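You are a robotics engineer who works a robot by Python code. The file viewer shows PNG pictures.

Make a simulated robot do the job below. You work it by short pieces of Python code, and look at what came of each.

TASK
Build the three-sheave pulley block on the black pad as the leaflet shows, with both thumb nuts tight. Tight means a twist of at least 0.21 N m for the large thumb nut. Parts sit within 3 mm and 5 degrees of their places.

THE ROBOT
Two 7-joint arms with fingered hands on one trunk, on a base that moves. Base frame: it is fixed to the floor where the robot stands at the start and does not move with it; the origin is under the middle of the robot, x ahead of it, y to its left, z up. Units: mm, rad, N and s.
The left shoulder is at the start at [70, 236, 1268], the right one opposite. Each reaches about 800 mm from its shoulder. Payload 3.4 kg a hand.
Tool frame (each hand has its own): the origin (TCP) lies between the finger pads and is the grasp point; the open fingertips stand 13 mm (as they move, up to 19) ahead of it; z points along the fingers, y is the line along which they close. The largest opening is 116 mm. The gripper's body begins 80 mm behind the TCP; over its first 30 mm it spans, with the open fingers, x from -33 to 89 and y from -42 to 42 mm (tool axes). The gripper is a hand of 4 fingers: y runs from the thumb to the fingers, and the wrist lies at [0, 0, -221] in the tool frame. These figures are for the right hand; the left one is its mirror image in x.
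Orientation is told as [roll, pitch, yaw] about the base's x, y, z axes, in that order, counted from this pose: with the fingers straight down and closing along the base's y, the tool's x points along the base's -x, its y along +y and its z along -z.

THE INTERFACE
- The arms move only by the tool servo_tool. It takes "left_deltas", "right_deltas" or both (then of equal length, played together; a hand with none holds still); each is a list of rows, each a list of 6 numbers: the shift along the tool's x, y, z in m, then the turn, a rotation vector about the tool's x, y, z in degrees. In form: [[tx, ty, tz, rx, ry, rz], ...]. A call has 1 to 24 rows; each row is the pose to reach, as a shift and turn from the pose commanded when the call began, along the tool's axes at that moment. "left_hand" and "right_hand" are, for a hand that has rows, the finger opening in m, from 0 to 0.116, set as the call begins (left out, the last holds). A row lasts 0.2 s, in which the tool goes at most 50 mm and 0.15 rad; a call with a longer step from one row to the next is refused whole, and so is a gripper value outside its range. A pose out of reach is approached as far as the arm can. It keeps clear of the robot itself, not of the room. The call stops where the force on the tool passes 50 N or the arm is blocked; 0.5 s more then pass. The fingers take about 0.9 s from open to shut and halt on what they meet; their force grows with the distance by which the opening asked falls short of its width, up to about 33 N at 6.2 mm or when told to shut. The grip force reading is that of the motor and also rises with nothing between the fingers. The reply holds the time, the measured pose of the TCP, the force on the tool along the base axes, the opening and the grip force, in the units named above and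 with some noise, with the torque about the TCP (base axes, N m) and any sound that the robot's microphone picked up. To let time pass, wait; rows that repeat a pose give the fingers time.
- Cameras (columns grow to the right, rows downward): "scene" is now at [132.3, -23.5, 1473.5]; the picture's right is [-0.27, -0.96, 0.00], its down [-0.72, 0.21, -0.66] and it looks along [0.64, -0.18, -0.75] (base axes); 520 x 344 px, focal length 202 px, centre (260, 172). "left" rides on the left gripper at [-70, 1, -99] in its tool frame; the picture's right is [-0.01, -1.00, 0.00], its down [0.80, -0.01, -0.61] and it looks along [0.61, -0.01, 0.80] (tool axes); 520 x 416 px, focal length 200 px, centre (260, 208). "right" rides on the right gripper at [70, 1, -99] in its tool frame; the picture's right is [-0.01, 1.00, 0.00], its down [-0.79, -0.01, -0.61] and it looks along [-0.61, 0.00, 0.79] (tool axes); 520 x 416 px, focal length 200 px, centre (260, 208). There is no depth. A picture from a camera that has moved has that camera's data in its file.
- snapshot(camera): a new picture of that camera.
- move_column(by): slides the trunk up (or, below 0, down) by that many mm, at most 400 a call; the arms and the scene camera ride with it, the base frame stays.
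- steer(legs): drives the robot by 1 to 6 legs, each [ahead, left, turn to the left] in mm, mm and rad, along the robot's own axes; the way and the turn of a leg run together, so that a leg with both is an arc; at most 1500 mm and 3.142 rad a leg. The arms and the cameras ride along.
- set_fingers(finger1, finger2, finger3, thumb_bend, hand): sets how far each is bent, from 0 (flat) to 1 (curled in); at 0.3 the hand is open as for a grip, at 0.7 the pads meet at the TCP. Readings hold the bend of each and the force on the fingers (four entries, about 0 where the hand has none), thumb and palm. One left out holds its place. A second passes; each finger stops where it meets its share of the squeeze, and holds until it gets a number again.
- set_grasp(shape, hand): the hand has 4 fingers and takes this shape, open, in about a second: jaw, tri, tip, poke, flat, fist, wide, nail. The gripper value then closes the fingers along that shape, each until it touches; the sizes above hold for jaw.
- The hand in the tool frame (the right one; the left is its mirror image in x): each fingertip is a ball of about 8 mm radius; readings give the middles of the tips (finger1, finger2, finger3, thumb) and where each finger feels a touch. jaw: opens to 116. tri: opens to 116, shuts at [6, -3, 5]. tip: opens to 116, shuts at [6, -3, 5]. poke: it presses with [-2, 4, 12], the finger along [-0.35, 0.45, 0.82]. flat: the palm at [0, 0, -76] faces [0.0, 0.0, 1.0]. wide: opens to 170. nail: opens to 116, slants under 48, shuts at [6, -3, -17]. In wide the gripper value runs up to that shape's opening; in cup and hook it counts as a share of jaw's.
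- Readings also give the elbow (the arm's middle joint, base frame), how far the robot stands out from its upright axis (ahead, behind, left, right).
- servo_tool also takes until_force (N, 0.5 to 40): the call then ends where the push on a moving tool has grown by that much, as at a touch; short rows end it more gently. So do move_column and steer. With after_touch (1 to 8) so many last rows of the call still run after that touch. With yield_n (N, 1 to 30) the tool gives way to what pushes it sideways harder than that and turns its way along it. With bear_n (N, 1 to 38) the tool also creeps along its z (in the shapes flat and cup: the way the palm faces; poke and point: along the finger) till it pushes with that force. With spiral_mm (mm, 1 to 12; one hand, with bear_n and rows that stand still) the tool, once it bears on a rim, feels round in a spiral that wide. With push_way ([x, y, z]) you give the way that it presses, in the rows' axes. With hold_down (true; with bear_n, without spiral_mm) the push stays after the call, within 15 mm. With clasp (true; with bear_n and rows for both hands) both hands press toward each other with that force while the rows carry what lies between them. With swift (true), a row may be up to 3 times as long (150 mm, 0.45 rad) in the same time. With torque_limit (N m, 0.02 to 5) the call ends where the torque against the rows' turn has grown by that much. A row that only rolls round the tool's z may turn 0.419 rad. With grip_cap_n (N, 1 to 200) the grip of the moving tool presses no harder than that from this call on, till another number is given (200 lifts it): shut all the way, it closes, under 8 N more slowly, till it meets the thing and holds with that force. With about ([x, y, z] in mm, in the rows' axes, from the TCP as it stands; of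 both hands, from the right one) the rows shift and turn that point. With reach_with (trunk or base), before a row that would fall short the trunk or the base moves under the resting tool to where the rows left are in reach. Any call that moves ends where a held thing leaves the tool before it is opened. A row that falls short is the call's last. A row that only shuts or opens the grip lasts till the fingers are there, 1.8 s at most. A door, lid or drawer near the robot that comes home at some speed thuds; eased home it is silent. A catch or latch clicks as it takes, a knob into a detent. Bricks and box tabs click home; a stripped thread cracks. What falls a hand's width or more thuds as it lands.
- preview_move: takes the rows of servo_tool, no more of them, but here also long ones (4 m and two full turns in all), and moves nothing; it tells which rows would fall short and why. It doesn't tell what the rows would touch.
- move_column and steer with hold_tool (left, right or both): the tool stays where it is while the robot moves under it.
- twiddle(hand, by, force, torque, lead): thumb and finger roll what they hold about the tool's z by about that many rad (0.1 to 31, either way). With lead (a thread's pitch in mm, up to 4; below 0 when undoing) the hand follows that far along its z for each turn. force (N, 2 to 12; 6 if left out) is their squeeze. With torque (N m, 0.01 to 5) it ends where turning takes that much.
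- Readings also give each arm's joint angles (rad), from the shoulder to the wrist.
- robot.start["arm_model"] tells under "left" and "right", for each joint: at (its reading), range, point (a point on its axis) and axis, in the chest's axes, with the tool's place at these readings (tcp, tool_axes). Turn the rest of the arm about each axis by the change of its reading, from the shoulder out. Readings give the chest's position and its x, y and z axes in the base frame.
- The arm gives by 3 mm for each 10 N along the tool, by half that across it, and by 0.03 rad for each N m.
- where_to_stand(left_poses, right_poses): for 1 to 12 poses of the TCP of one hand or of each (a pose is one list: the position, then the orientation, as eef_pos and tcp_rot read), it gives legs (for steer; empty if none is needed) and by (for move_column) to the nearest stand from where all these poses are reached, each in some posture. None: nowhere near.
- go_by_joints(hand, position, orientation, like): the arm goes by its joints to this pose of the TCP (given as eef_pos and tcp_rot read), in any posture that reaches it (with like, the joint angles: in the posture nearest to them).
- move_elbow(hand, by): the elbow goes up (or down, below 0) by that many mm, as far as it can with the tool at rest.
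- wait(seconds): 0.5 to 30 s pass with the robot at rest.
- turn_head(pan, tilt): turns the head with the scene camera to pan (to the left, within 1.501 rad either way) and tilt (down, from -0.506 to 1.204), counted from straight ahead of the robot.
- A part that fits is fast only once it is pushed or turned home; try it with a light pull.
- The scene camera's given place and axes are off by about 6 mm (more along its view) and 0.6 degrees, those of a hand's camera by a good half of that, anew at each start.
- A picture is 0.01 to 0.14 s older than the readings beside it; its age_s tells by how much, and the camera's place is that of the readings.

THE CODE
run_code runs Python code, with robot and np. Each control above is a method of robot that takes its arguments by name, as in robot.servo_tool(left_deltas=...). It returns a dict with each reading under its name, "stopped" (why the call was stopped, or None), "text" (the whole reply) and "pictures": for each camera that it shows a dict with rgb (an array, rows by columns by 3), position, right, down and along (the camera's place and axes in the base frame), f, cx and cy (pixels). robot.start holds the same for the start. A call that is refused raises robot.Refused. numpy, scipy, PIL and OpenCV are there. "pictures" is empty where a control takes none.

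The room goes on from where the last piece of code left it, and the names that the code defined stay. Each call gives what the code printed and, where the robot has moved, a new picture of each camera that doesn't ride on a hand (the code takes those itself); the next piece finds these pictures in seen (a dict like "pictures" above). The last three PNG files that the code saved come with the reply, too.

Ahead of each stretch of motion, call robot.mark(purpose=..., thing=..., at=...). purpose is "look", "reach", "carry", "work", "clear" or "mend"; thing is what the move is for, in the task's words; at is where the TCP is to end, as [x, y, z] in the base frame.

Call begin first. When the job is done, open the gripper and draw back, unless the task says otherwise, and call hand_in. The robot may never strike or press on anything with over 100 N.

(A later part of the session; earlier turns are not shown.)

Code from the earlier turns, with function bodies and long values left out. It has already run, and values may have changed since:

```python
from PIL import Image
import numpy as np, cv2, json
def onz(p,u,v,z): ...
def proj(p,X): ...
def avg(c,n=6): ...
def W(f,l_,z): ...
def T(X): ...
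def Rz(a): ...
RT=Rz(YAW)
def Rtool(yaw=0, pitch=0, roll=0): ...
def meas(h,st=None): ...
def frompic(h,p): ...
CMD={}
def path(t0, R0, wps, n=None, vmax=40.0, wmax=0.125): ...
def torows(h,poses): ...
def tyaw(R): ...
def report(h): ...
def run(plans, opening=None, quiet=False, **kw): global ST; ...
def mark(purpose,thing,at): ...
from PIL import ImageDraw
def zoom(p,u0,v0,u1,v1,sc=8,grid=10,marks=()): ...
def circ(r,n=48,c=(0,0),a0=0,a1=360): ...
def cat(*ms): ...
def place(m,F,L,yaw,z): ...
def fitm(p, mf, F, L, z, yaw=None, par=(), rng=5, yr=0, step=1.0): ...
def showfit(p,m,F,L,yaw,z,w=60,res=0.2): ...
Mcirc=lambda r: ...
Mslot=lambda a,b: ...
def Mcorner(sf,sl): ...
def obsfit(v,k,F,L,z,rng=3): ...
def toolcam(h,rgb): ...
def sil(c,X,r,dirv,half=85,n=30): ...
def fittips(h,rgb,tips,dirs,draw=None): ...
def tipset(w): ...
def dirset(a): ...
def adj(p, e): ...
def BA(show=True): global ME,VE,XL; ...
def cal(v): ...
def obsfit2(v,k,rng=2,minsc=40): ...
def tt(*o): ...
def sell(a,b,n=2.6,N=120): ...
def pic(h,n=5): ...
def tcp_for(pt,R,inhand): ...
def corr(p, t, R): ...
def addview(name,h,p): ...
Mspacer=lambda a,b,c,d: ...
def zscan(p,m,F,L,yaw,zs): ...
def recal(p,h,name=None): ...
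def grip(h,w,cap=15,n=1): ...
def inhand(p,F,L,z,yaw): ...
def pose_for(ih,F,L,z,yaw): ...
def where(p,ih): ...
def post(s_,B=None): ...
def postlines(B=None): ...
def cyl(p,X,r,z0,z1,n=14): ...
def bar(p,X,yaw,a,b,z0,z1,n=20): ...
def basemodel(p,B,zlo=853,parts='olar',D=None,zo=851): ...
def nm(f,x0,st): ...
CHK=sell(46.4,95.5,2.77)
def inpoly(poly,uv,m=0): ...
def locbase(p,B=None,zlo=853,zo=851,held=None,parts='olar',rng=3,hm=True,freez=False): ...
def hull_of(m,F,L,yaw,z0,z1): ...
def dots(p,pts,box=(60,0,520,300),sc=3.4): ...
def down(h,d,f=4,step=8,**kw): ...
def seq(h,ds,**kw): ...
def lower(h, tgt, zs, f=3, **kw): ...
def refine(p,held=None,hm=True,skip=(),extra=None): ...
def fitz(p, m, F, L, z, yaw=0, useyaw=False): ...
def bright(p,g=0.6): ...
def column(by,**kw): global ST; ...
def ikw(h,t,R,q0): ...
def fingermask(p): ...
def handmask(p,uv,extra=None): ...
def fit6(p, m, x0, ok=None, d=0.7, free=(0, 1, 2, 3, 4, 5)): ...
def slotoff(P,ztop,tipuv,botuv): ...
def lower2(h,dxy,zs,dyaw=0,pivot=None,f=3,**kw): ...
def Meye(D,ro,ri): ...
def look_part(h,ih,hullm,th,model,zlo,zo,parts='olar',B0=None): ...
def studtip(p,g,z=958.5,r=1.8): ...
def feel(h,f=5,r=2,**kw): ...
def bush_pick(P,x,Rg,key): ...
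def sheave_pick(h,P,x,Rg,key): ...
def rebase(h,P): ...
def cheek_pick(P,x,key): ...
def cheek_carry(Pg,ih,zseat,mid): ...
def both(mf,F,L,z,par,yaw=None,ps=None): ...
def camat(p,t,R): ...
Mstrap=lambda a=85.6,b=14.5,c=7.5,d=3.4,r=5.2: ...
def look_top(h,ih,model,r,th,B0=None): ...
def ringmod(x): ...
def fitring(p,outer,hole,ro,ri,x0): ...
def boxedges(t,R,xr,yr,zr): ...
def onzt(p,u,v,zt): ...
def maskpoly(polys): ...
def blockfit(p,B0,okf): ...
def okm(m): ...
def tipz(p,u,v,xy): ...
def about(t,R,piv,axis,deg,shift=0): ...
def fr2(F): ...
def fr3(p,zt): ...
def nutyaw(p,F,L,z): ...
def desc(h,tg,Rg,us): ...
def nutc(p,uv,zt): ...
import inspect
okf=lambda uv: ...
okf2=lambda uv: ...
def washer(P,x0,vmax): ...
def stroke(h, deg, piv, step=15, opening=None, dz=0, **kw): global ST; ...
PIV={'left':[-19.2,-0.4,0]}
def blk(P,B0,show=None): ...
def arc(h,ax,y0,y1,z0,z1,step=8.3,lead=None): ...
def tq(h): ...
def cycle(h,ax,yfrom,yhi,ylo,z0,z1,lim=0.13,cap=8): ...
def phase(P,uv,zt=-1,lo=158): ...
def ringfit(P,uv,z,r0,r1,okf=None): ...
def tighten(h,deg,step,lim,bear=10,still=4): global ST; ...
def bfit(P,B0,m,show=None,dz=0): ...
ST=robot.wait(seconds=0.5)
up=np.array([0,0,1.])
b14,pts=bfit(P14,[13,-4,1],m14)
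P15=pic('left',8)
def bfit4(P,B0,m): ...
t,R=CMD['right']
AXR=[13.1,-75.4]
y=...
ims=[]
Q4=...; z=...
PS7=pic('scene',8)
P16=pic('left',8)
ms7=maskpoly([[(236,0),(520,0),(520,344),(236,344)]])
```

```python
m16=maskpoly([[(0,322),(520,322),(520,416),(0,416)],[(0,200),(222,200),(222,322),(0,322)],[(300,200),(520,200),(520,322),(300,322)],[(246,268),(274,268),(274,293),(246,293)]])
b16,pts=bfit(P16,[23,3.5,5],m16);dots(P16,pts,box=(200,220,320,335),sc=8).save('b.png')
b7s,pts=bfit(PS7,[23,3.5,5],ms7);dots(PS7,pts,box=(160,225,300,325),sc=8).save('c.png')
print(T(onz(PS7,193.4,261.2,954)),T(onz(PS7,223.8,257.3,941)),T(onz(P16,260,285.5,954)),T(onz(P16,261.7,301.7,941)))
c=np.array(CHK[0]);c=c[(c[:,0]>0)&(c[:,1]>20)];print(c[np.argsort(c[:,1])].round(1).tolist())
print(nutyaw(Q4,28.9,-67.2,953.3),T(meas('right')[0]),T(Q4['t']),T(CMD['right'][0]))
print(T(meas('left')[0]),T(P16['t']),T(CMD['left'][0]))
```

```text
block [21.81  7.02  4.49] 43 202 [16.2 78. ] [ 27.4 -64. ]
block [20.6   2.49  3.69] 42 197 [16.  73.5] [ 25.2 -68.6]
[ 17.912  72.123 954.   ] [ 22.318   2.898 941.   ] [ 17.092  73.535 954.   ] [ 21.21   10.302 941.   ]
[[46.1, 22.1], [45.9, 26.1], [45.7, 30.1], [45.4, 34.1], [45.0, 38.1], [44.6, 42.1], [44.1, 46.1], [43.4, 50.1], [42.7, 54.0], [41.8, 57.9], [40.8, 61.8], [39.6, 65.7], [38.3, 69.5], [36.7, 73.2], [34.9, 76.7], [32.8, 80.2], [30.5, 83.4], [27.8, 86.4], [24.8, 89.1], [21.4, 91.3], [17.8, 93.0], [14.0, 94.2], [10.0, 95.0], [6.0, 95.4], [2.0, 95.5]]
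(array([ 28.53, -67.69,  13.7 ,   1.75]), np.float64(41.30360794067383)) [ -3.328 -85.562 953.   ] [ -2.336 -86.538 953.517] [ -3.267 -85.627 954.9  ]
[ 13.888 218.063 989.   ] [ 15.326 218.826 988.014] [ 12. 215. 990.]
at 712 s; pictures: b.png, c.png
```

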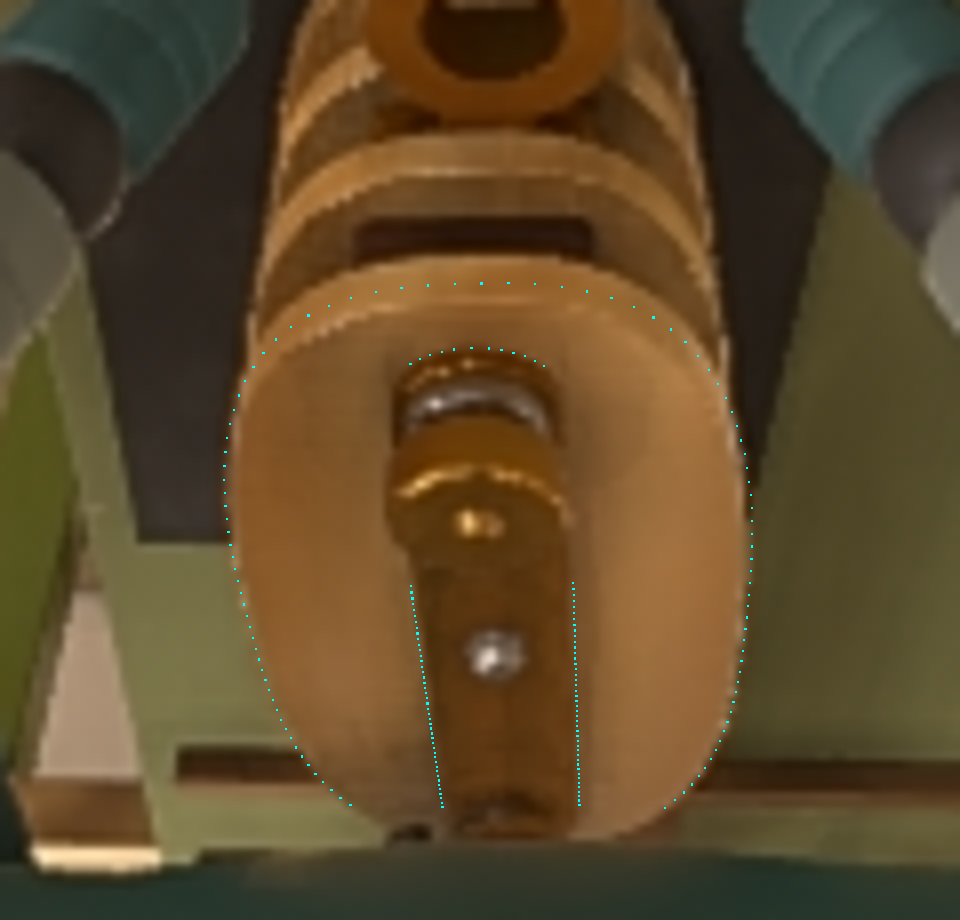

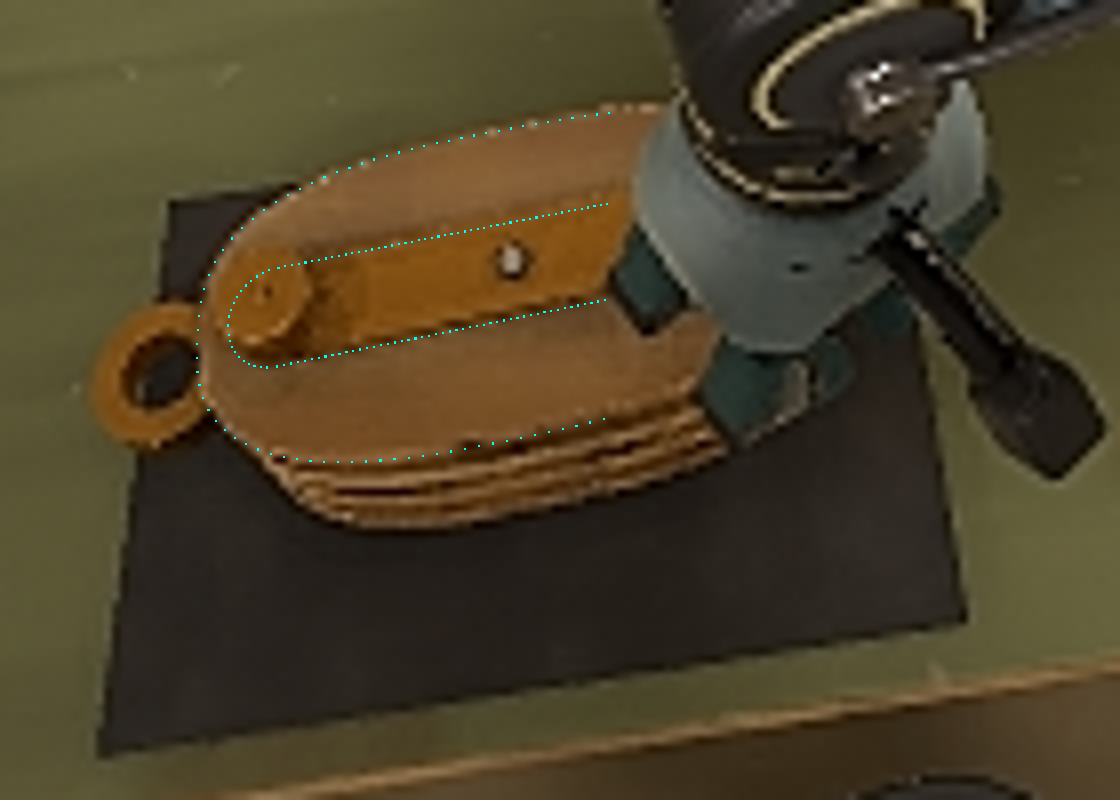

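```python
Rl=Rtool(94.5)
pl_=path(*CMD['left'],[(W(14,120,990),Rtool(93)),(W(16.5,48,972),Rl),(W(16.5,44,955),Rl)],n=10)
t,R=CMD['right'];cur=T(t+R@np.array(PIV['right']))
AXR=[27.7,-66.7]
pr_=[CMD['right']]*2+arc('right',AXR,32,122,cur[2],955.4,lead=cur[:2])
n=max(len(pl_),len(pr_));pl_+= [pl_[-1]]*(n-len(pl_));pr_+=[pr_[-1]]*(n-len(pr_))
ext=[(W(16.5,44,934.5),Rl)]
r=robot.preview_move(left_deltas=torows('left',pl_+ext),right_deltas=torows('right',pr_+[pr_[-1]]));print(r['text'])
```

```text
every row is in reach
left fingertips at the last pose, as now bent (base frame): [[598.0, -17.0, 929.0], [587.0, -54.0, 929.0], [644.0, -70.0, 929.0], [655.0, -35.0, 929.0]]
right fingertips at the last pose, as now bent (base frame): [[584.0, -193.0, 951.0], [575.0, -156.0, 951.0], [602.0, -151.0, 950.0], [609.0, -187.0, 952.0]]
at 712 s; pictures: scene
```

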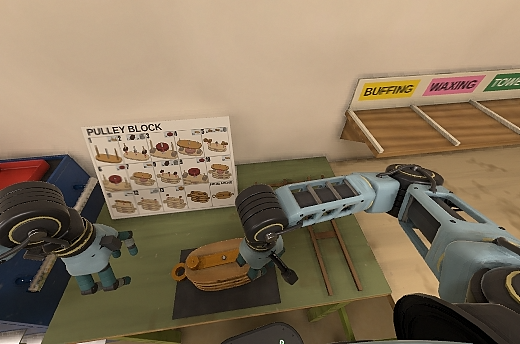

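```python
mark('reach','pulley block',W(19,45,934))
run({'left':pl_,'right':pr_},{'left':114,'right':42})
P17=pic('left',6);Q5=pic('right',8)
zoom(P17,0,0,520,416,2.2,20).save('a.png');zoom(Q5,205,170,320,265,8).save('b.png')
print(T(P17['t']),T(Q5['t']),ST['right_fingertips'])
```

```text
left T [ 18.5  47.8 955.1] rpy [ 0.2  0.  94.6] meas-cmd [2.  3.8 0.1] F [ 0.3  0.  -0.1] w 114.2 grip 0.1 q [ 1.14  0.58 -1.4   2.2  -1.91  1.71  1.5 ] stop: None t 715.3
right T [ 37.9 -84.6 953. ] rpy [ -0.1   0.4 122.2] meas-cmd [ 0.  -1.5 -2.4] F [-0.4 -0.6  0.4] w 42.0 grip 0.0 q [ 1.21  0.63 -1.47  2.22 -1.88  1.66  1.15] stop: None t 715.3
["left joints allow a turn about the tool's z of: [4.538, -1.571]", "right joints allow a turn about the tool's z of: [1.92, -4.189]"]
[ 20.272  48.134 955.865] [ 38.216 -84.542 955.299] [[18.5, 28.2, 4.1], [-19.4, 28.6, 5.3], [-18.2, -29.9, 4.9], [17.6, -29.4, 4.3]]
at 715 s; pictures: scene, a.png, b.png
```

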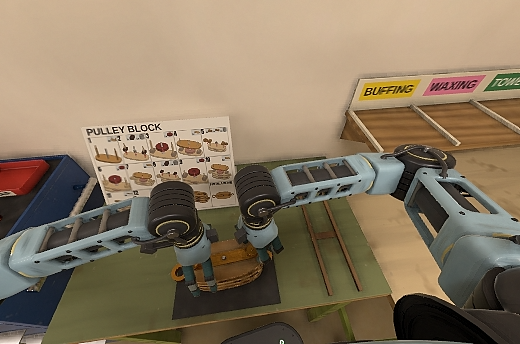

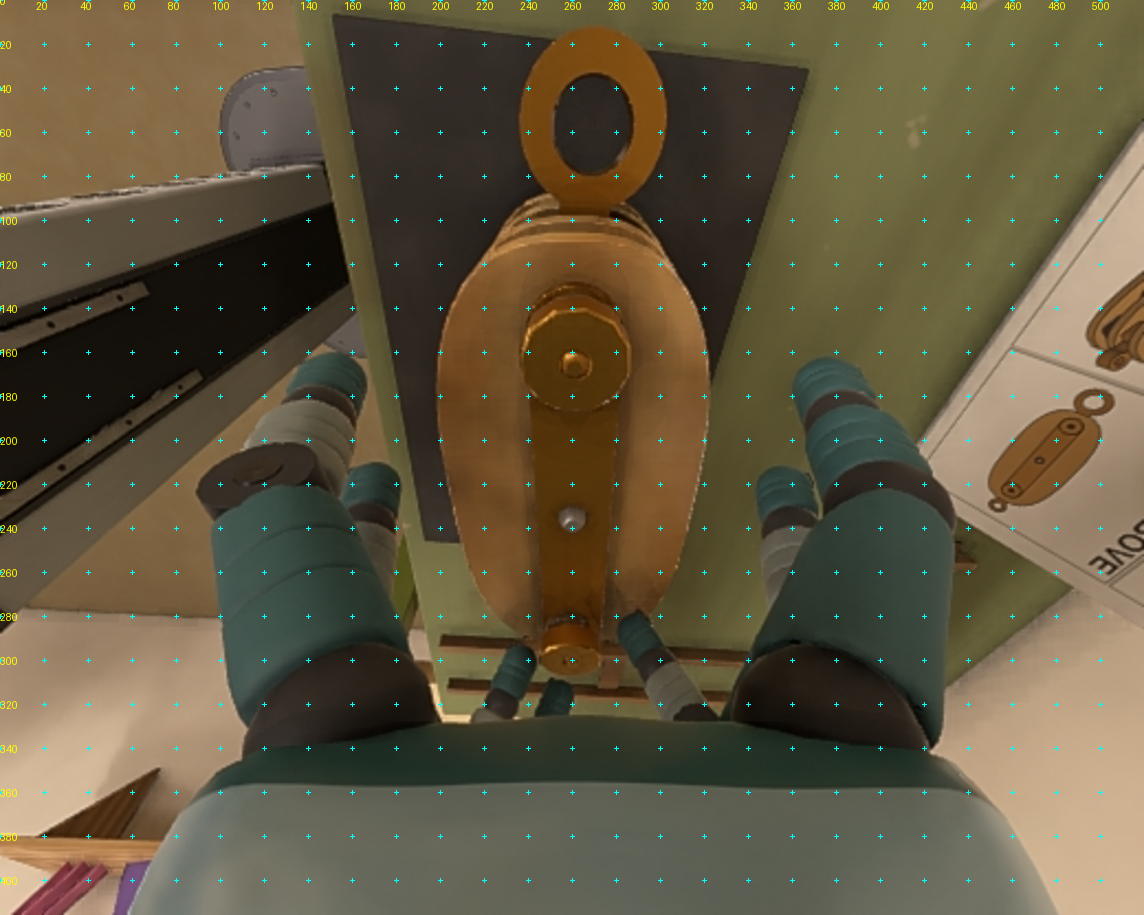

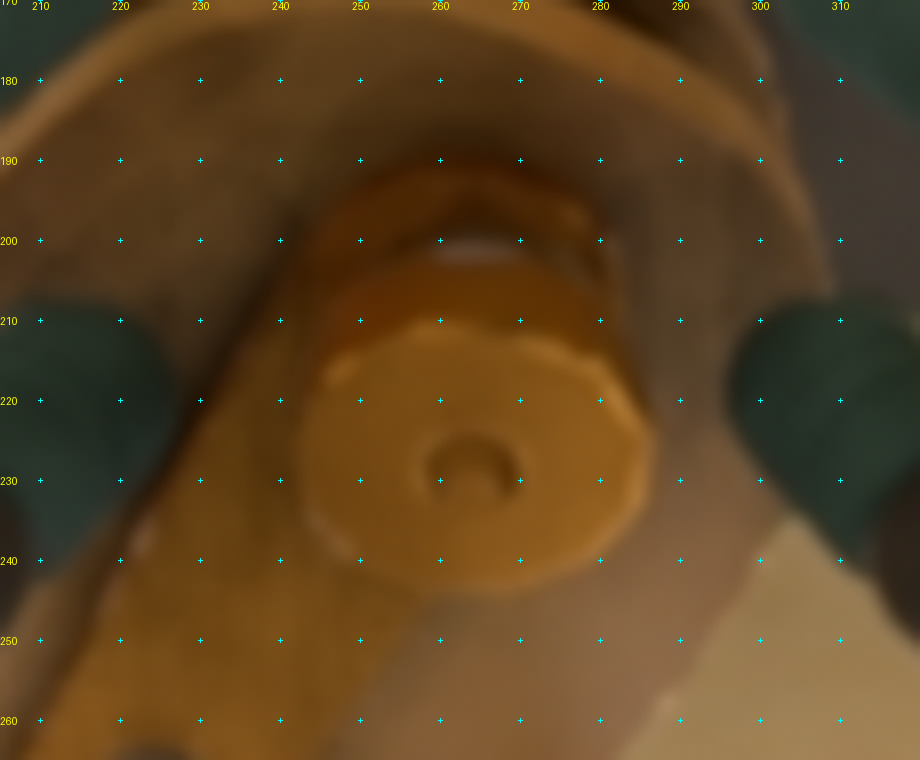

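```python
b17,pts=bfit(P17,[22.3,3.3,4.5],maskpoly([[(0,150),(175,150),(185,210),(200,330),(0,416)],[(520,150),(355,150),(340,210),(330,330),(520,416)],[(0,272),(520,272),(520,416),(0,416)],[(233,135),(290,135),(290,190),(233,190)]]))
x,_=ringfit(P17,(269.5,56),894.5,21.4,12,lambda uv:(uv[:,1]<88));d=x[:2]-post(1,b17);print('eye',x.round(1),np.degrees(np.arctan2(-d[0],d[1]))-b17[2])
print('tool y of block axis',(P17['R'].T@(W(*b17[:2],930)-P17['t'])).round(1))
t,R=CMD['left'];t2=t-up*21.3+RT@np.array([-.3,-1.5,0])
run({'left':path(t,R,[(t2,R)],n=4)},{'left':104},until_force=4)
if not ST['stopped']:
    run({'left':[CMD['left']]},{'left':70},grip_cap_n=10)
print(ST['left_fingertips'],ST['left_finger forces'],ST['left_touch'])
Q5=pic('right',10);zoom(Q5,205,170,320,265,8).save('b.png');print(T(Q5['t']))
```

```text
block [22.    3.87  4.7 ] 36 195 [16.2 74.8] [ 27.8 -67.1]
eye [ 17.8 120.8  21.3  12. ] -6.711689792238214
tool y of block axis [44.2  1.7 25.9]
left T [ 20.2  44.  933.2] rpy [ 0.2  0.  94.6] meas-cmd [ 4.   1.5 -0.5] F [-0.3  0.3  0. ] w 105.0 grip 0.0 q [ 1.11  0.58 -1.45  2.17 -1.96  1.67  1.49] stop: None t 717.0
["left joints allow a turn about the tool's z of: [4.538, -1.745]"]
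left T [ 20.2  44.4 933. ] rpy [ 0.2  0.  94.6] meas-cmd [ 4.   1.9 -0.7] F [-0.7  0.6  0.4] w 78.4 grip 10.2 q [ 1.11  0.58 -1.45  2.17 -1.96  1.67  1.48] stop: None t 718.2
["left joints allow a turn about the tool's z of: [4.538, -1.745]"]
[[-19.2, 46.7, 5.1], [19.2, 51.7, 4.7], [18.9, -49.9, 5.5], [-19.7, -44.2, 4.9]] [8.2, 10.4, 9.7, 0.0, 8.4, 0.0] [[-17.8, 41.6, 4.6], [19.3, 46.4, 1.7], [19.6, -45.8, 4.8], [-17.6, -40.1, 4.8]]
[ 38.269 -84.515 955.384]
at 718 s; pictures: scene, b.png
```

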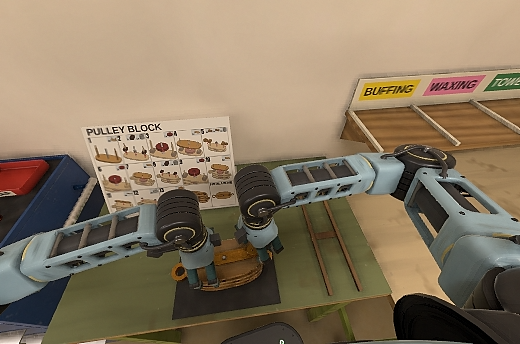

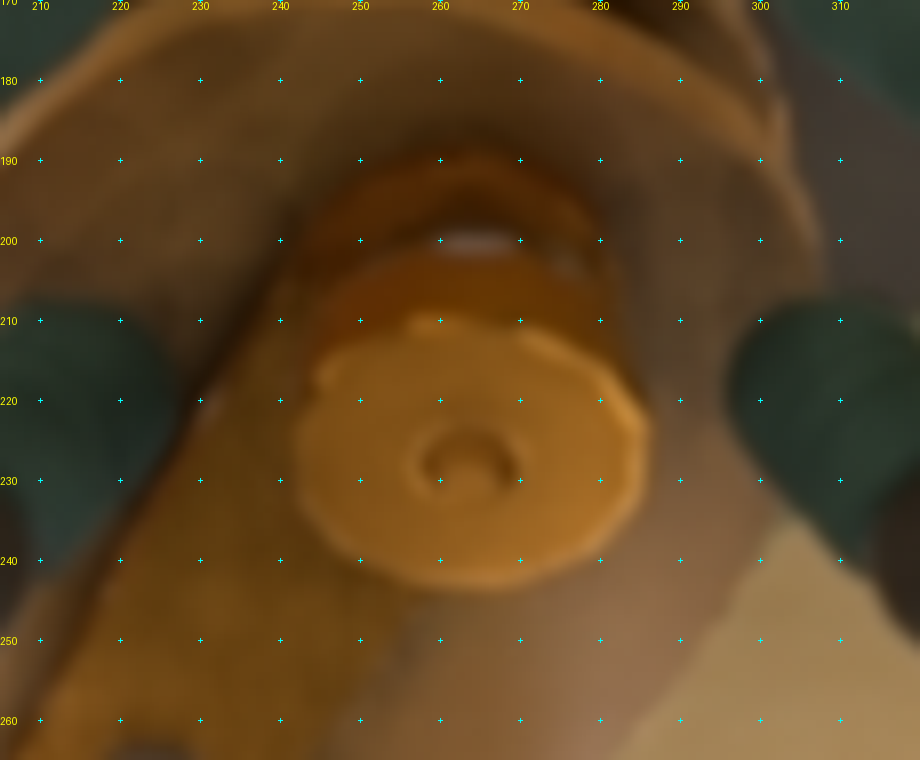

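```python
report('right')
for zt in(-1.5,-.5,.5,1.5):
    h_=onzt(Q5,263.5,228.3,zt);X=T(Q5['t']+Q5['R']@h_);print(zt,h_.round(2),X.round(2),nutyaw(Q5,*X))
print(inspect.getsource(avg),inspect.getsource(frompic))
```

```text
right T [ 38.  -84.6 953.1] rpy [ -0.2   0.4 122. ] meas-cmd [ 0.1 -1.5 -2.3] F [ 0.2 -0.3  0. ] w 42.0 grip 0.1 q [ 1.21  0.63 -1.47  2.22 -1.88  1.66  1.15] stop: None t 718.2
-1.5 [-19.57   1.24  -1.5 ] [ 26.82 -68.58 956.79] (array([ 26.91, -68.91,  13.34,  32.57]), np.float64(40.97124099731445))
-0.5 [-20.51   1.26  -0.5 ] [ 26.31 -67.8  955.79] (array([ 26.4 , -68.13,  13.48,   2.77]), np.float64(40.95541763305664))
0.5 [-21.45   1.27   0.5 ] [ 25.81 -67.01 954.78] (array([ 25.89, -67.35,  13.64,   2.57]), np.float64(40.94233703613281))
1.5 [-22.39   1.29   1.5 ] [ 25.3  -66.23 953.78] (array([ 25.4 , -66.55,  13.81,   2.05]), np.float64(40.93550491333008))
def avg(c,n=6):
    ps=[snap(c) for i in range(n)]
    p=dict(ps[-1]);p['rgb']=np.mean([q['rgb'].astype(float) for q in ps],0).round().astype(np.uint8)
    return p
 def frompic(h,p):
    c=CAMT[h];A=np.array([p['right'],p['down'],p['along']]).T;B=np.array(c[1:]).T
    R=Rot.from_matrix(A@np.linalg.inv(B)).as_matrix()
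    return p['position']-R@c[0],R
at 718 s; pictures: none, as the robot has not moved
```

```python
def tqs(h,n=2):
    global ST
    v=[tq(h)[2]]
    for i in range(n): ST=robot.wait(seconds=0.5);v.append(tq(h)[2])
    return np.round(v,3)
def pinched(h,fmin=4):
    return sorted(ST[h+'_finger forces'])[-2]>fmin
h='right';t,R=CMD[h];t2=t+R@np.array([-.9,1.2,0])
mark('work','thumb nut',t2)
run({h:[(t+(t2-t)*.6,R),(t2,R)]},{h:31},quiet=True)
run({h:[CMD[h]]},{h:14},grip_cap_n=12);print(ST[h+'_fingertips'],ST[h+'_finger forces'],tq(h))
Qa=pic(h,2);imsR=[Qa]
if pinched(h):
    stroke(h,80,PIV[h],step=3.5,torque_limit=0.1);print(tq(h),ST['left_ft_force'],ST['left_finger forces'])
    imsR.append(pic(h,2))
    if ST['stopped'] and pinched(h):
        run({h:[CMD[h]]},{h:12},grip_cap_n=20,quiet=True);m0=tq(h)[2];print('start',m0,ST[h+'_finger forces'])
        tighten(h,14,0.7,float(np.clip(0.28-m0,0.04,0.25)),bear=0,still=0);print(ST['left_ft_force'],ST['left_finger forces'])
        print(tqs(h,1));imsR.append(pic(h,2))
run({h:[CMD[h]]},{h:42});print(ST[h+'_finger forces'],tq(h))
Q6=pic(h,6);imsR.append(Q6)
Image.fromarray(np.hstack([np.array(zoom(P,215,175,310,260,4.2)) for P in imsR])).save('a.png')
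```

```text
right T [ 35.6 -83.3 955.4] rpy [ -0.1   0.3 122.3] meas-cmd [-0.8 -0.4  0. ] F [ 0.3 -4.4 13. ] w 17.7 grip 11.8 q [ 1.21  0.62 -1.47  2.23 -1.88  1.67  1.16] stop: None t 721.0
["right joints allow a turn about the tool's z of: [1.92, -4.189]"]
[[19.0, 2.2, -1.6], [-18.9, 15.7, 2.6], [-19.3, -14.9, 2.8], [18.1, -8.7, 0.8]] [0.0, 0.1, 0.0, 0.1, 0.0, 0.1] [-0.076 -0.028  0.19 ]
right T [ 37.3 -84.1 954.8] rpy [ -0.1   0.5 122. ] meas-cmd [ 0.9 -1.1 -0.6] F [ 0.3  0.  -0.1] w 42.0 grip 0.0 q [ 1.21  0.62 -1.47  2.22 -1.88  1.66  1.16] stop: None t 722.6
["right joints allow a turn about the tool's z of: [1.92, -4.189]"]
[0.0, 0.1, 0.0, 0.0, 0.1, 0.1] [0.042 0.02  0.025]
at 723 s; pictures: scene, a.png
```

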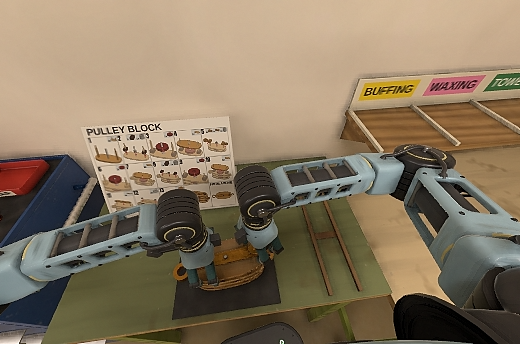

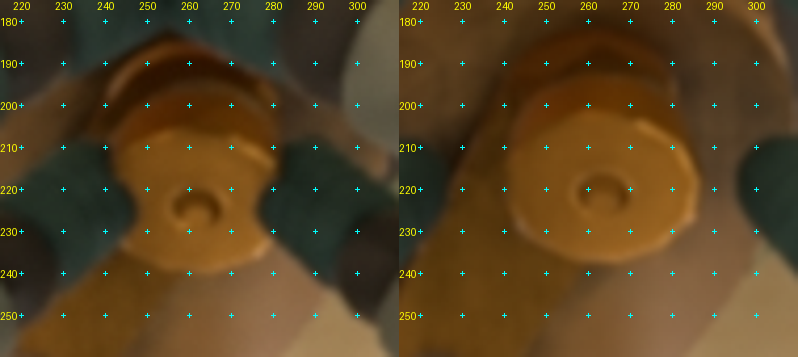

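```python
report('left');print(ST['left_fingertips'],ST['left_finger forces'],ST['left_touch'],ST['left_ft_torque'])
P18=pic('left',6);zoom(P18,120,0,400,330,3.4,20).save('a.png')
Q7=pic('right',8)
Image.fromarray(np.hstack([np.array(zoom(P,190,130,340,280,5)) for P in(Q5,Q7)])).save('b.png');print(T(Q7['t']),T(P18['t']))
PS8=pic('scene',8);zoom(PS8,150,210,310,340,7,10).save('c.png')
```

```text
left T [ 18.1  45.5 933.9] rpy [ 0.2  0.  94.5] meas-cmd [1.9 3.  0.2] F [-0.8  2.5  1.5] w 70.5 grip 4.2 q [ 1.11  0.58 -1.45  2.17 -1.96  1.67  1.48] stop: None t 722.6
[[-18.5, 43.0, 5.4], [19.1, 49.3, 3.8], [18.2, -47.6, 4.1], [-19.4, -41.9, 4.7]] [3.0, 3.9, 3.3, 0.0, 2.7, 0.1] [[-17.6, 39.9, 4.6], [18.7, 46.1, 4.0], [19.1, -44.0, 3.4], [-17.8, -38.5, 4.9]] [0.01, -0.13, 0.06]
[ 37.701 -83.106 955.931] [ 19.651  44.757 932.196]
at 723 s; pictures: a.png, b.png, c.png
```

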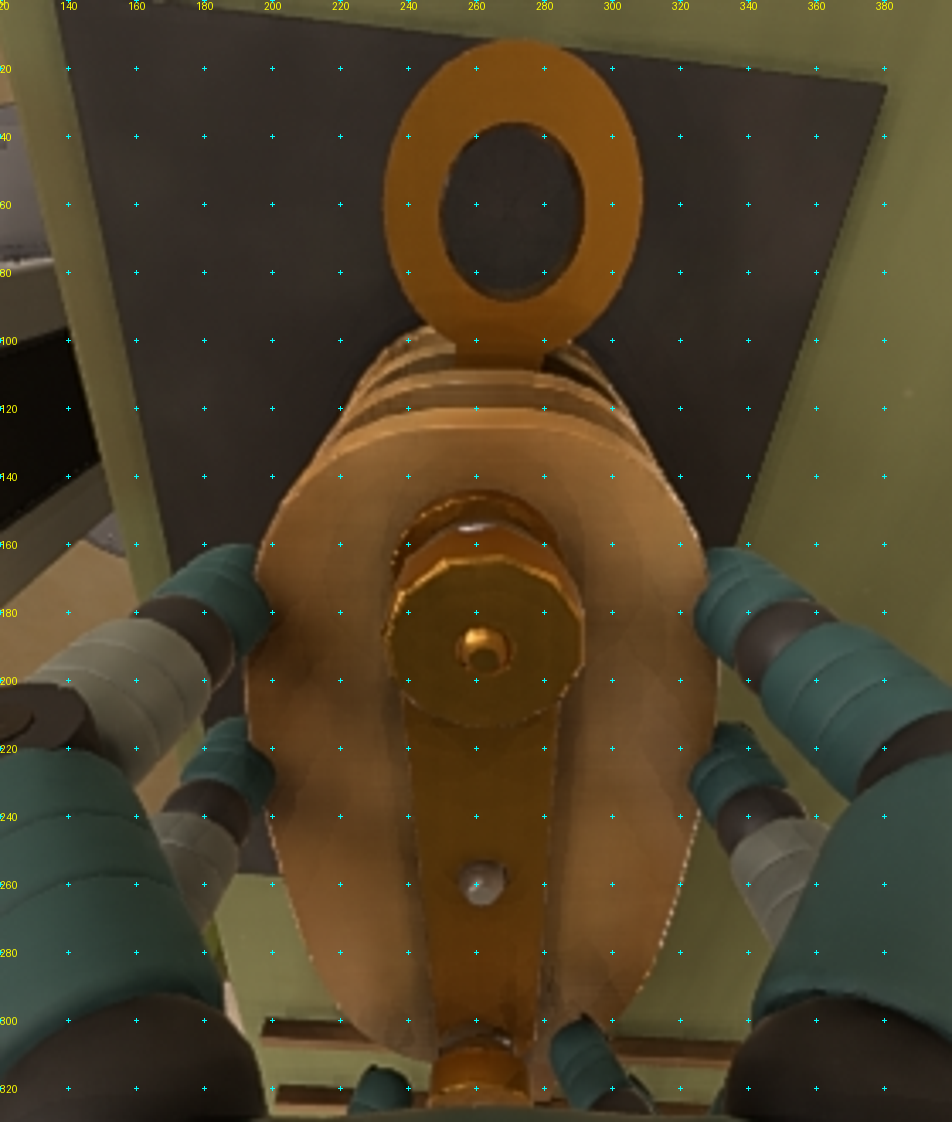

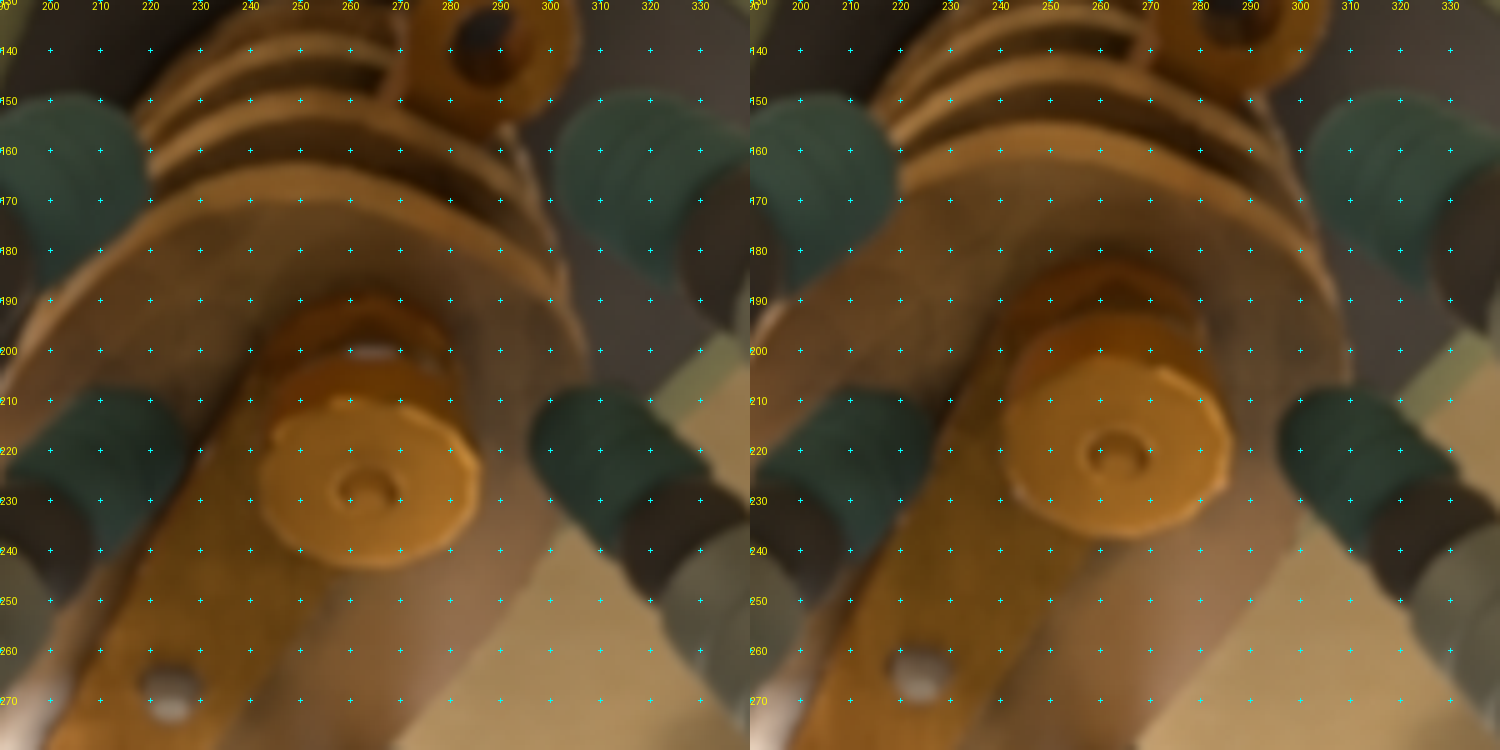

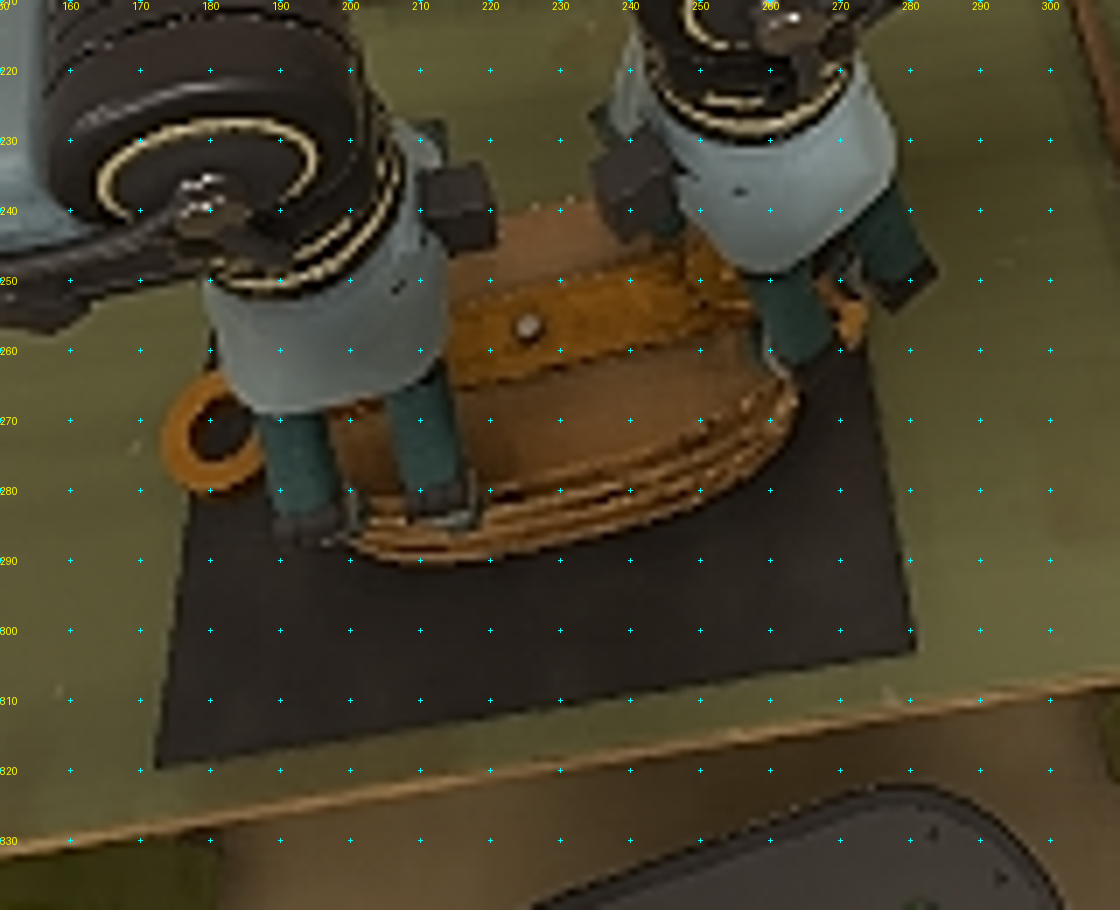

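```python
for zt in(-1.5,-.5,.5,1.5):
    h_=onzt(Q7,263.2,221.0,zt);X=T(Q7['t']+Q7['R']@h_);print(zt,h_.round(2),X.round(2),nutyaw(Q7,*X))
Image.fromarray(np.hstack([np.array(bright(zoom(P,230,175+d,300,250+d,9))) if False else np.clip(np.array(zoom(P,230,175+d,300,250+d,9)).astype(float)*1.6,0,255).astype(np.uint8) for P,d in((Q5,0),(Q7,-7))])).save('b.png')
np.clip(np.array(zoom(P18,235,285,300,330,14)).astype(float)*1.6,0,255).astype(np.uint8)
Image.fromarray(np.clip(np.array(zoom(P18,230,280,300,330,14)).astype(float)*1.6,0,255).astype(np.uint8)).save('a.png')
b18,pts=bfit(P18,[22,0,4.7],maskpoly([[(0,150),(205,150),(205,245),(210,330),(0,416)],[(520,150),(320,150),(318,245),(315,330),(520,416)],[(0,297),(520,297),(520,416),(0,416)],[(230,150),(295,150),(295,218),(230,218)]]))
```

```text
-1.5 [-13.79   1.05  -1.5 ] [ 29.48 -71.98 957.35] (array([ 29.37, -71.95,  13.35,  23.63]), np.float64(40.62484359741211))
-0.5 [-14.66   1.06  -0.5 ] [ 29.01 -71.25 956.35] (array([ 28.89, -71.23,  13.5 ,  23.56]), np.float64(40.62925338745117))
0.5 [-15.53   1.08   0.5 ] [ 28.54 -70.52 955.35] (array([ 28.41, -70.51,  13.65,  -6.67]), np.float64(40.63972091674805))
1.5 [-16.4    1.09   1.5 ] [ 28.07 -69.8  954.34] (array([ 27.94, -69.78,  13.8 ,  23.33]), np.float64(40.651397705078125))
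block [23.38 -0.52  4.47] 27 141 [17.8 70.5] [ 28.9 -71.5]
at 723 s; pictures: b.png, a.png
```

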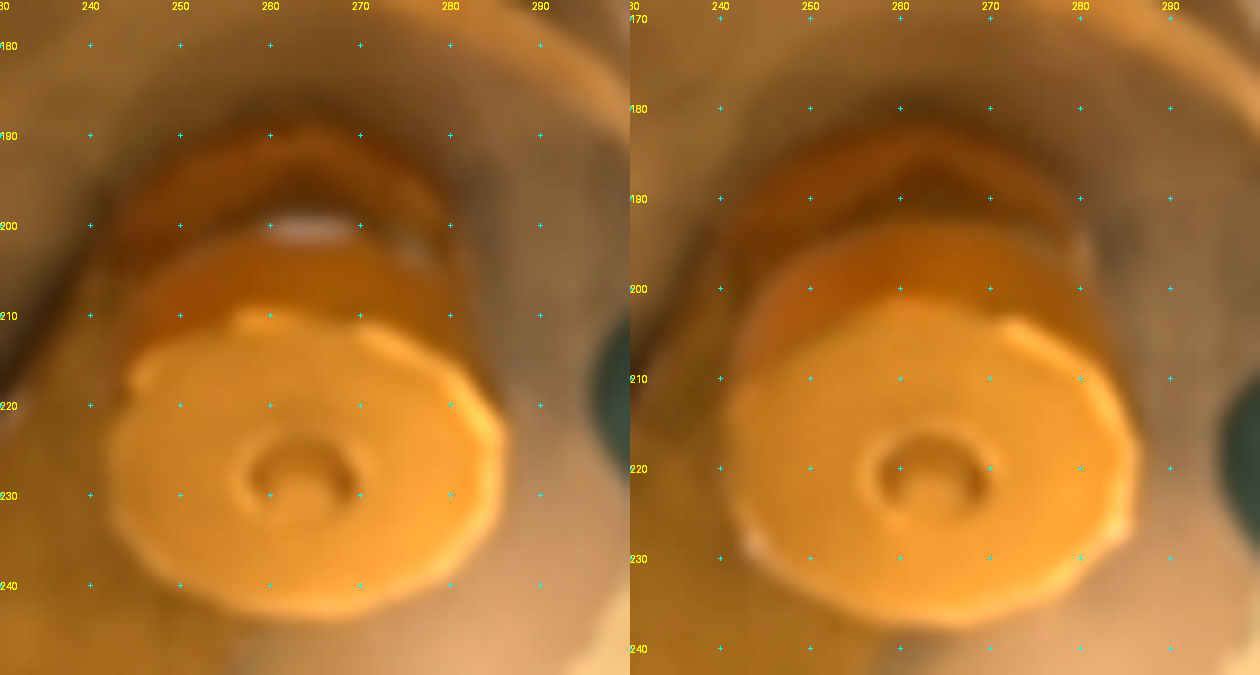

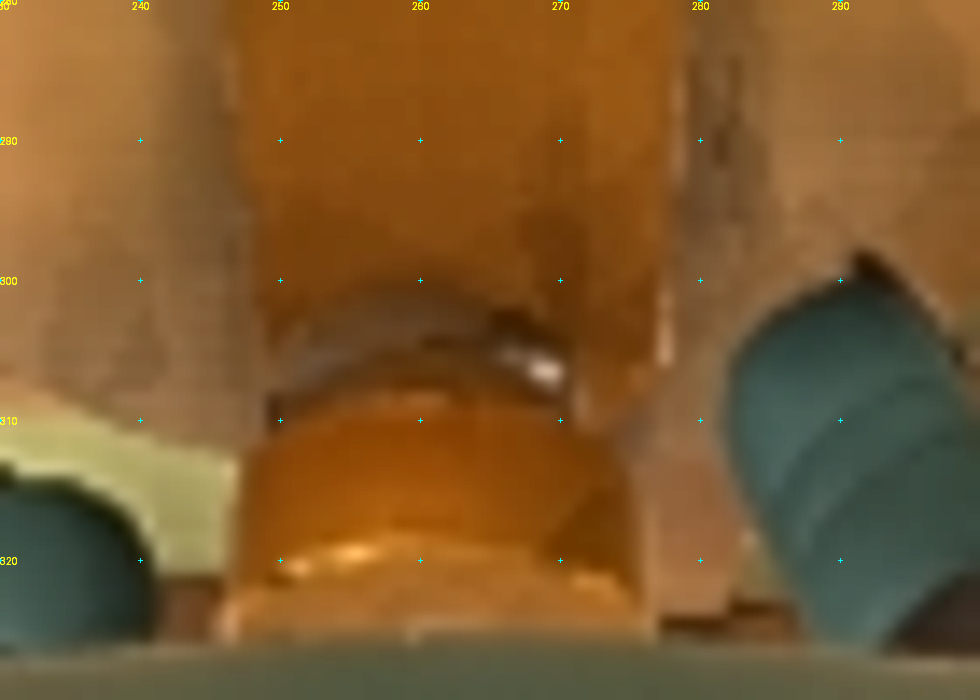

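```python
def ring3(c,r,z,n=60):
    a=np.linspace(0,2*np.pi,n);return np.array([W(c[0]+r*np.cos(x),c[1]+r*np.sin(x),z) for x in a])
def ov(P,c,box,sc,dz=0,gain=1.6):
    Pq=dict(P);Pq['rgb']=np.clip(np.asarray(P['rgb']).astype(float)*gain,0,255).astype(np.uint8)
    im=zoom(Pq,*box,sc);d=ImageDraw.Draw(im)
    for r,z,col in((11.7,936.3,(0,255,255)),(11.7,940.5,(0,255,0)),(13.7,941,(255,0,255)),(13.7,953,(255,255,255))):
        for x,y in (proj(P,ring3(c,r,z+dz))-box[:2])*sc: d.ellipse([x-1,y-1,x+1,y+1],fill=col)
    return im
ov(P18,post(-1,b18),(230,280,300,335),14).save('a.png')
ov(P17,post(-1,b17),(235,265,290,315),16).save('b.png')
ov(P15,post(1,b14),(235,255,280,300),18).save('c.png')
```

```text
at 723 s; pictures: a.png, b.png, c.png
```

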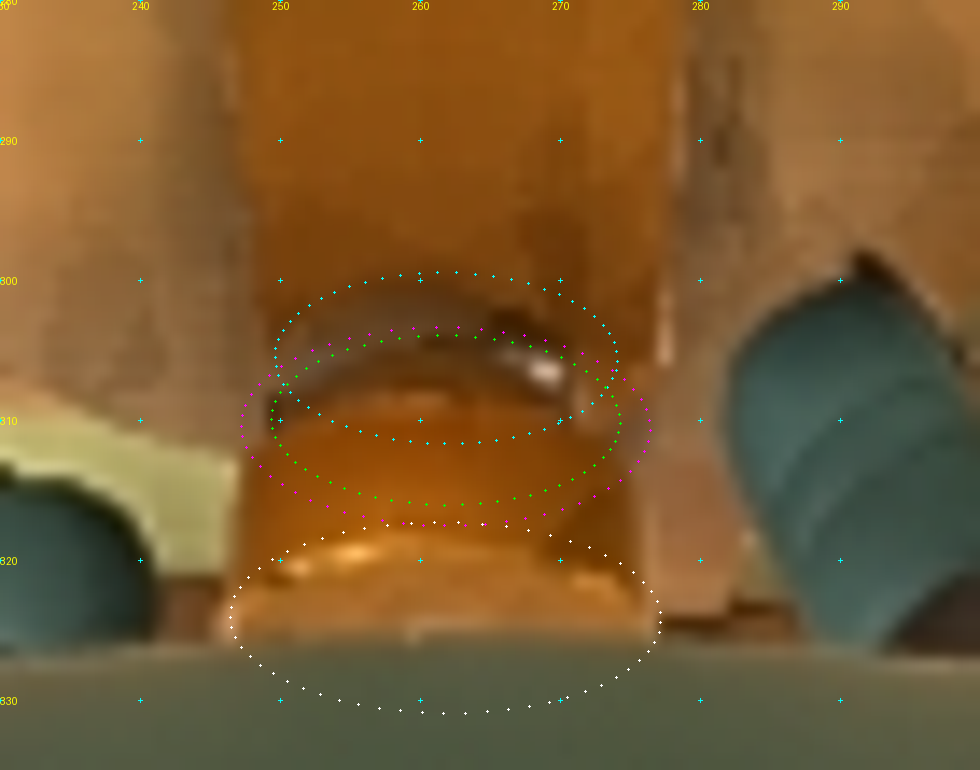

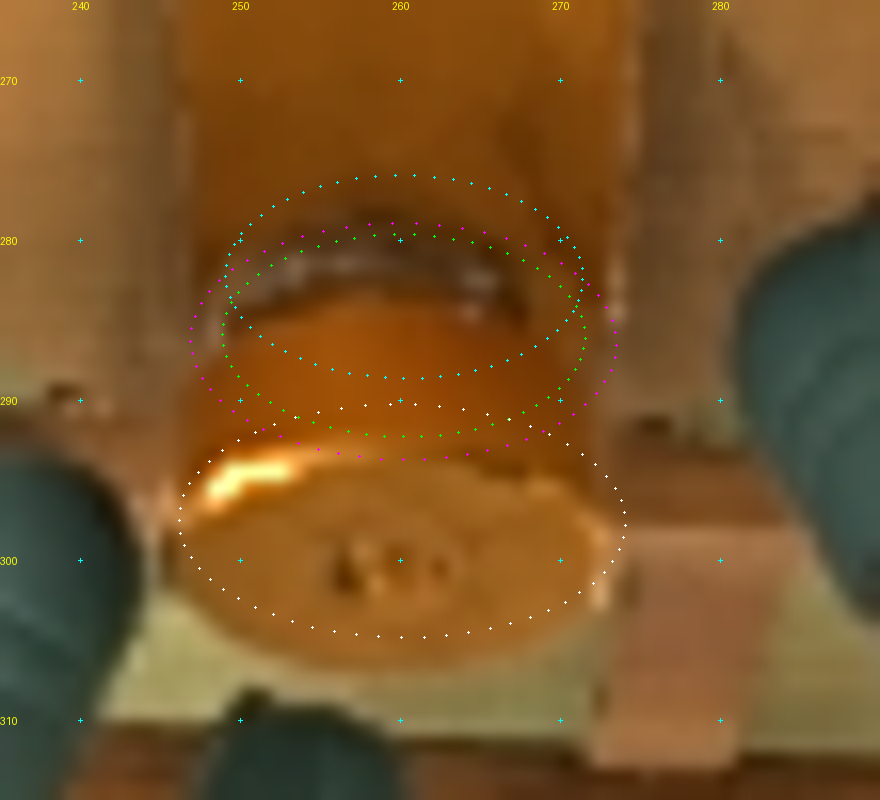

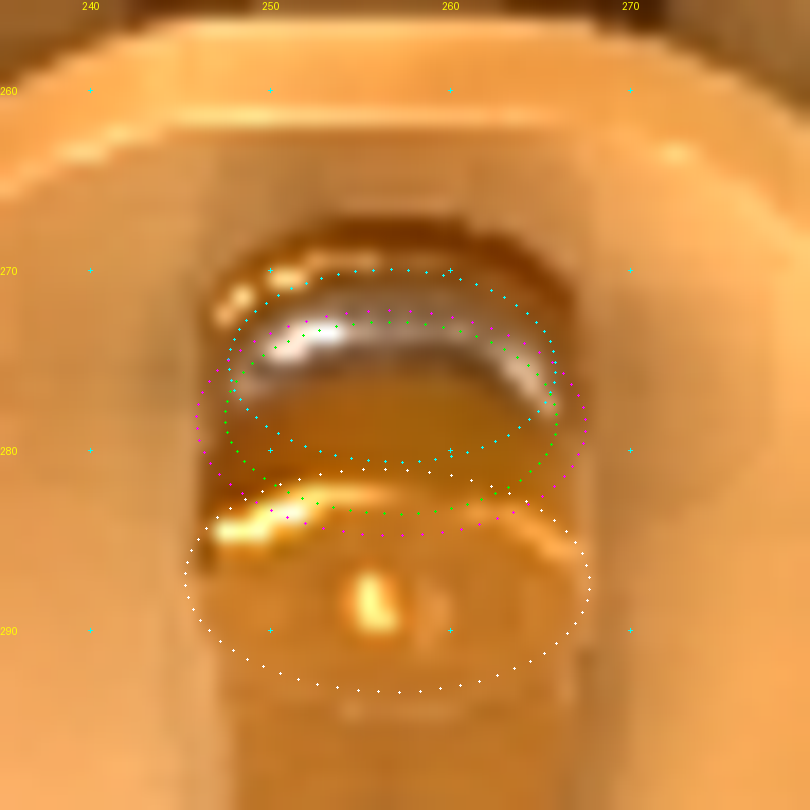

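```python
h='right';t,R=CMD[h]
ax=t+R@np.array([-14.3,1.05,0]);R2=Rz(np.radians(113.6-122.0))@R;PIV['right']=[-18.9,0,0]
t2=ax-R2@np.array([-18.7,0,0])
mark('work','thumb nut',t2)
run({h:path(t,R,[(t2,R2)],n=3)},{h:33},quiet=True)
Qa=pic(h,4);print(T(meas(h)[0]));zoom(Qa,215,175,310,260,9).save('a.png')
for zt in(-1.5,-.5):
    h_=onzt(Qa,262,227,zt);X=T(Qa['t']+Qa['R']@h_);f=nutyaw(Qa,*X);print(zt,f,(Qa['R'].T@(W(*f[0][:2],X[2])-Qa['t'])).round(2),tyaw(Qa['R']))
```

```text
[ 36.841 -89.748 953.4  ]
-1.5 (array([ 27.16, -73.25,  12.55,  21.85]), np.float64(15.841812133789062)) [-17.96   1.33  -1.5 ] [ -0.248  -0.053 113.602]
-0.5 (array([ 26.87, -72.18,  13.09,  32.93]), np.float64(15.85246753692627)) [-19.06   1.17  -0.5 ] [ -0.248  -0.053 113.602]
at 724 s; pictures: scene, a.png
```

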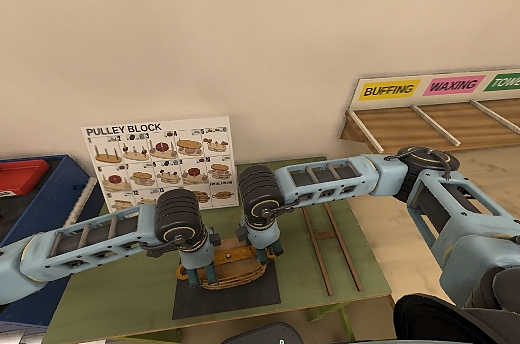

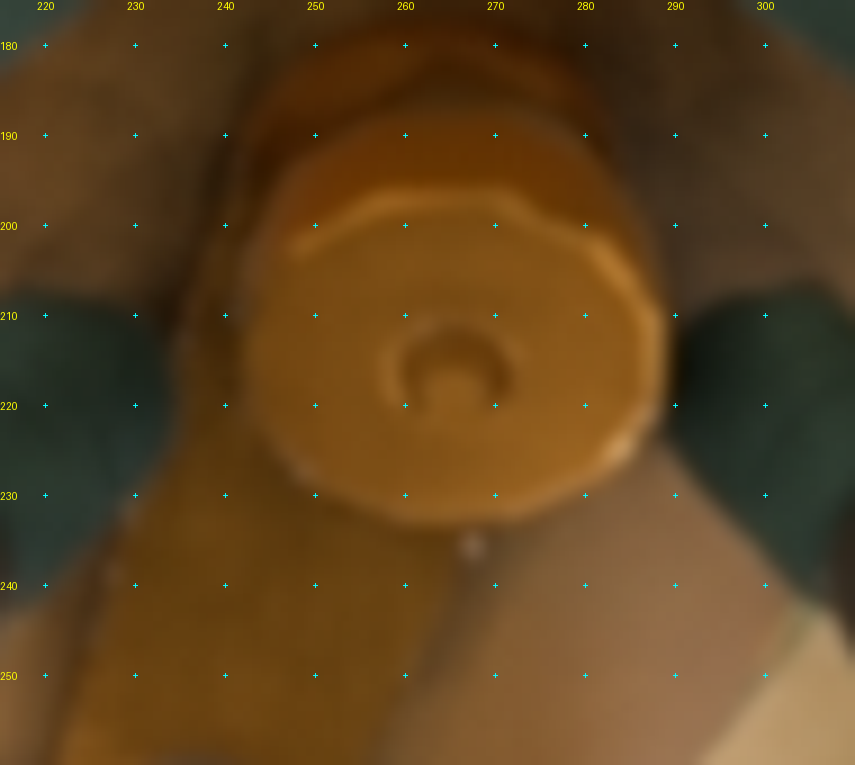

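```python
report('left');print(ST['left_fingertips'],ST['left_finger forces'],ST['left_touch'],ST['left_ft_torque']);report('right')
P19=pic('left',6);zoom(P19,120,0,400,330,3.4,20).save('a.png')
b19,pts=bfit(P19,[23,-8,4.5],maskpoly([[(0,150),(205,150),(205,245),(210,330),(0,416)],[(520,150),(320,150),(318,245),(315,330),(520,416)],[(0,297),(520,297),(520,416),(0,416)],[(230,160),(295,160),(295,228),(230,228)]]))
Qb=pic('right',6);zoom(Qb,215,175,310,260,9).save('b.png')
```

```text
left T [ 18.3  45.7 933.9] rpy [ 0.2  0.  94.6] meas-cmd [2.1 3.2 0.2] F [0.1 4.1 1.9] w 69.5 grip 1.4 q [ 1.11  0.58 -1.44  2.17 -1.96  1.67  1.48] stop: None t 724.3
Traceback (most recent call last):
  File "code236", line 1, in <module>
    report('left');print(ST['left_fingertips'],ST['left_finger forces'],ST['left_touch'],ST['left_ft_torque']);report('right')
                                                                        ~~^^^^^^^^^^^^^^
KeyError: 'left_touch'
at 724 s; pictures: none, as the robot has not moved
```

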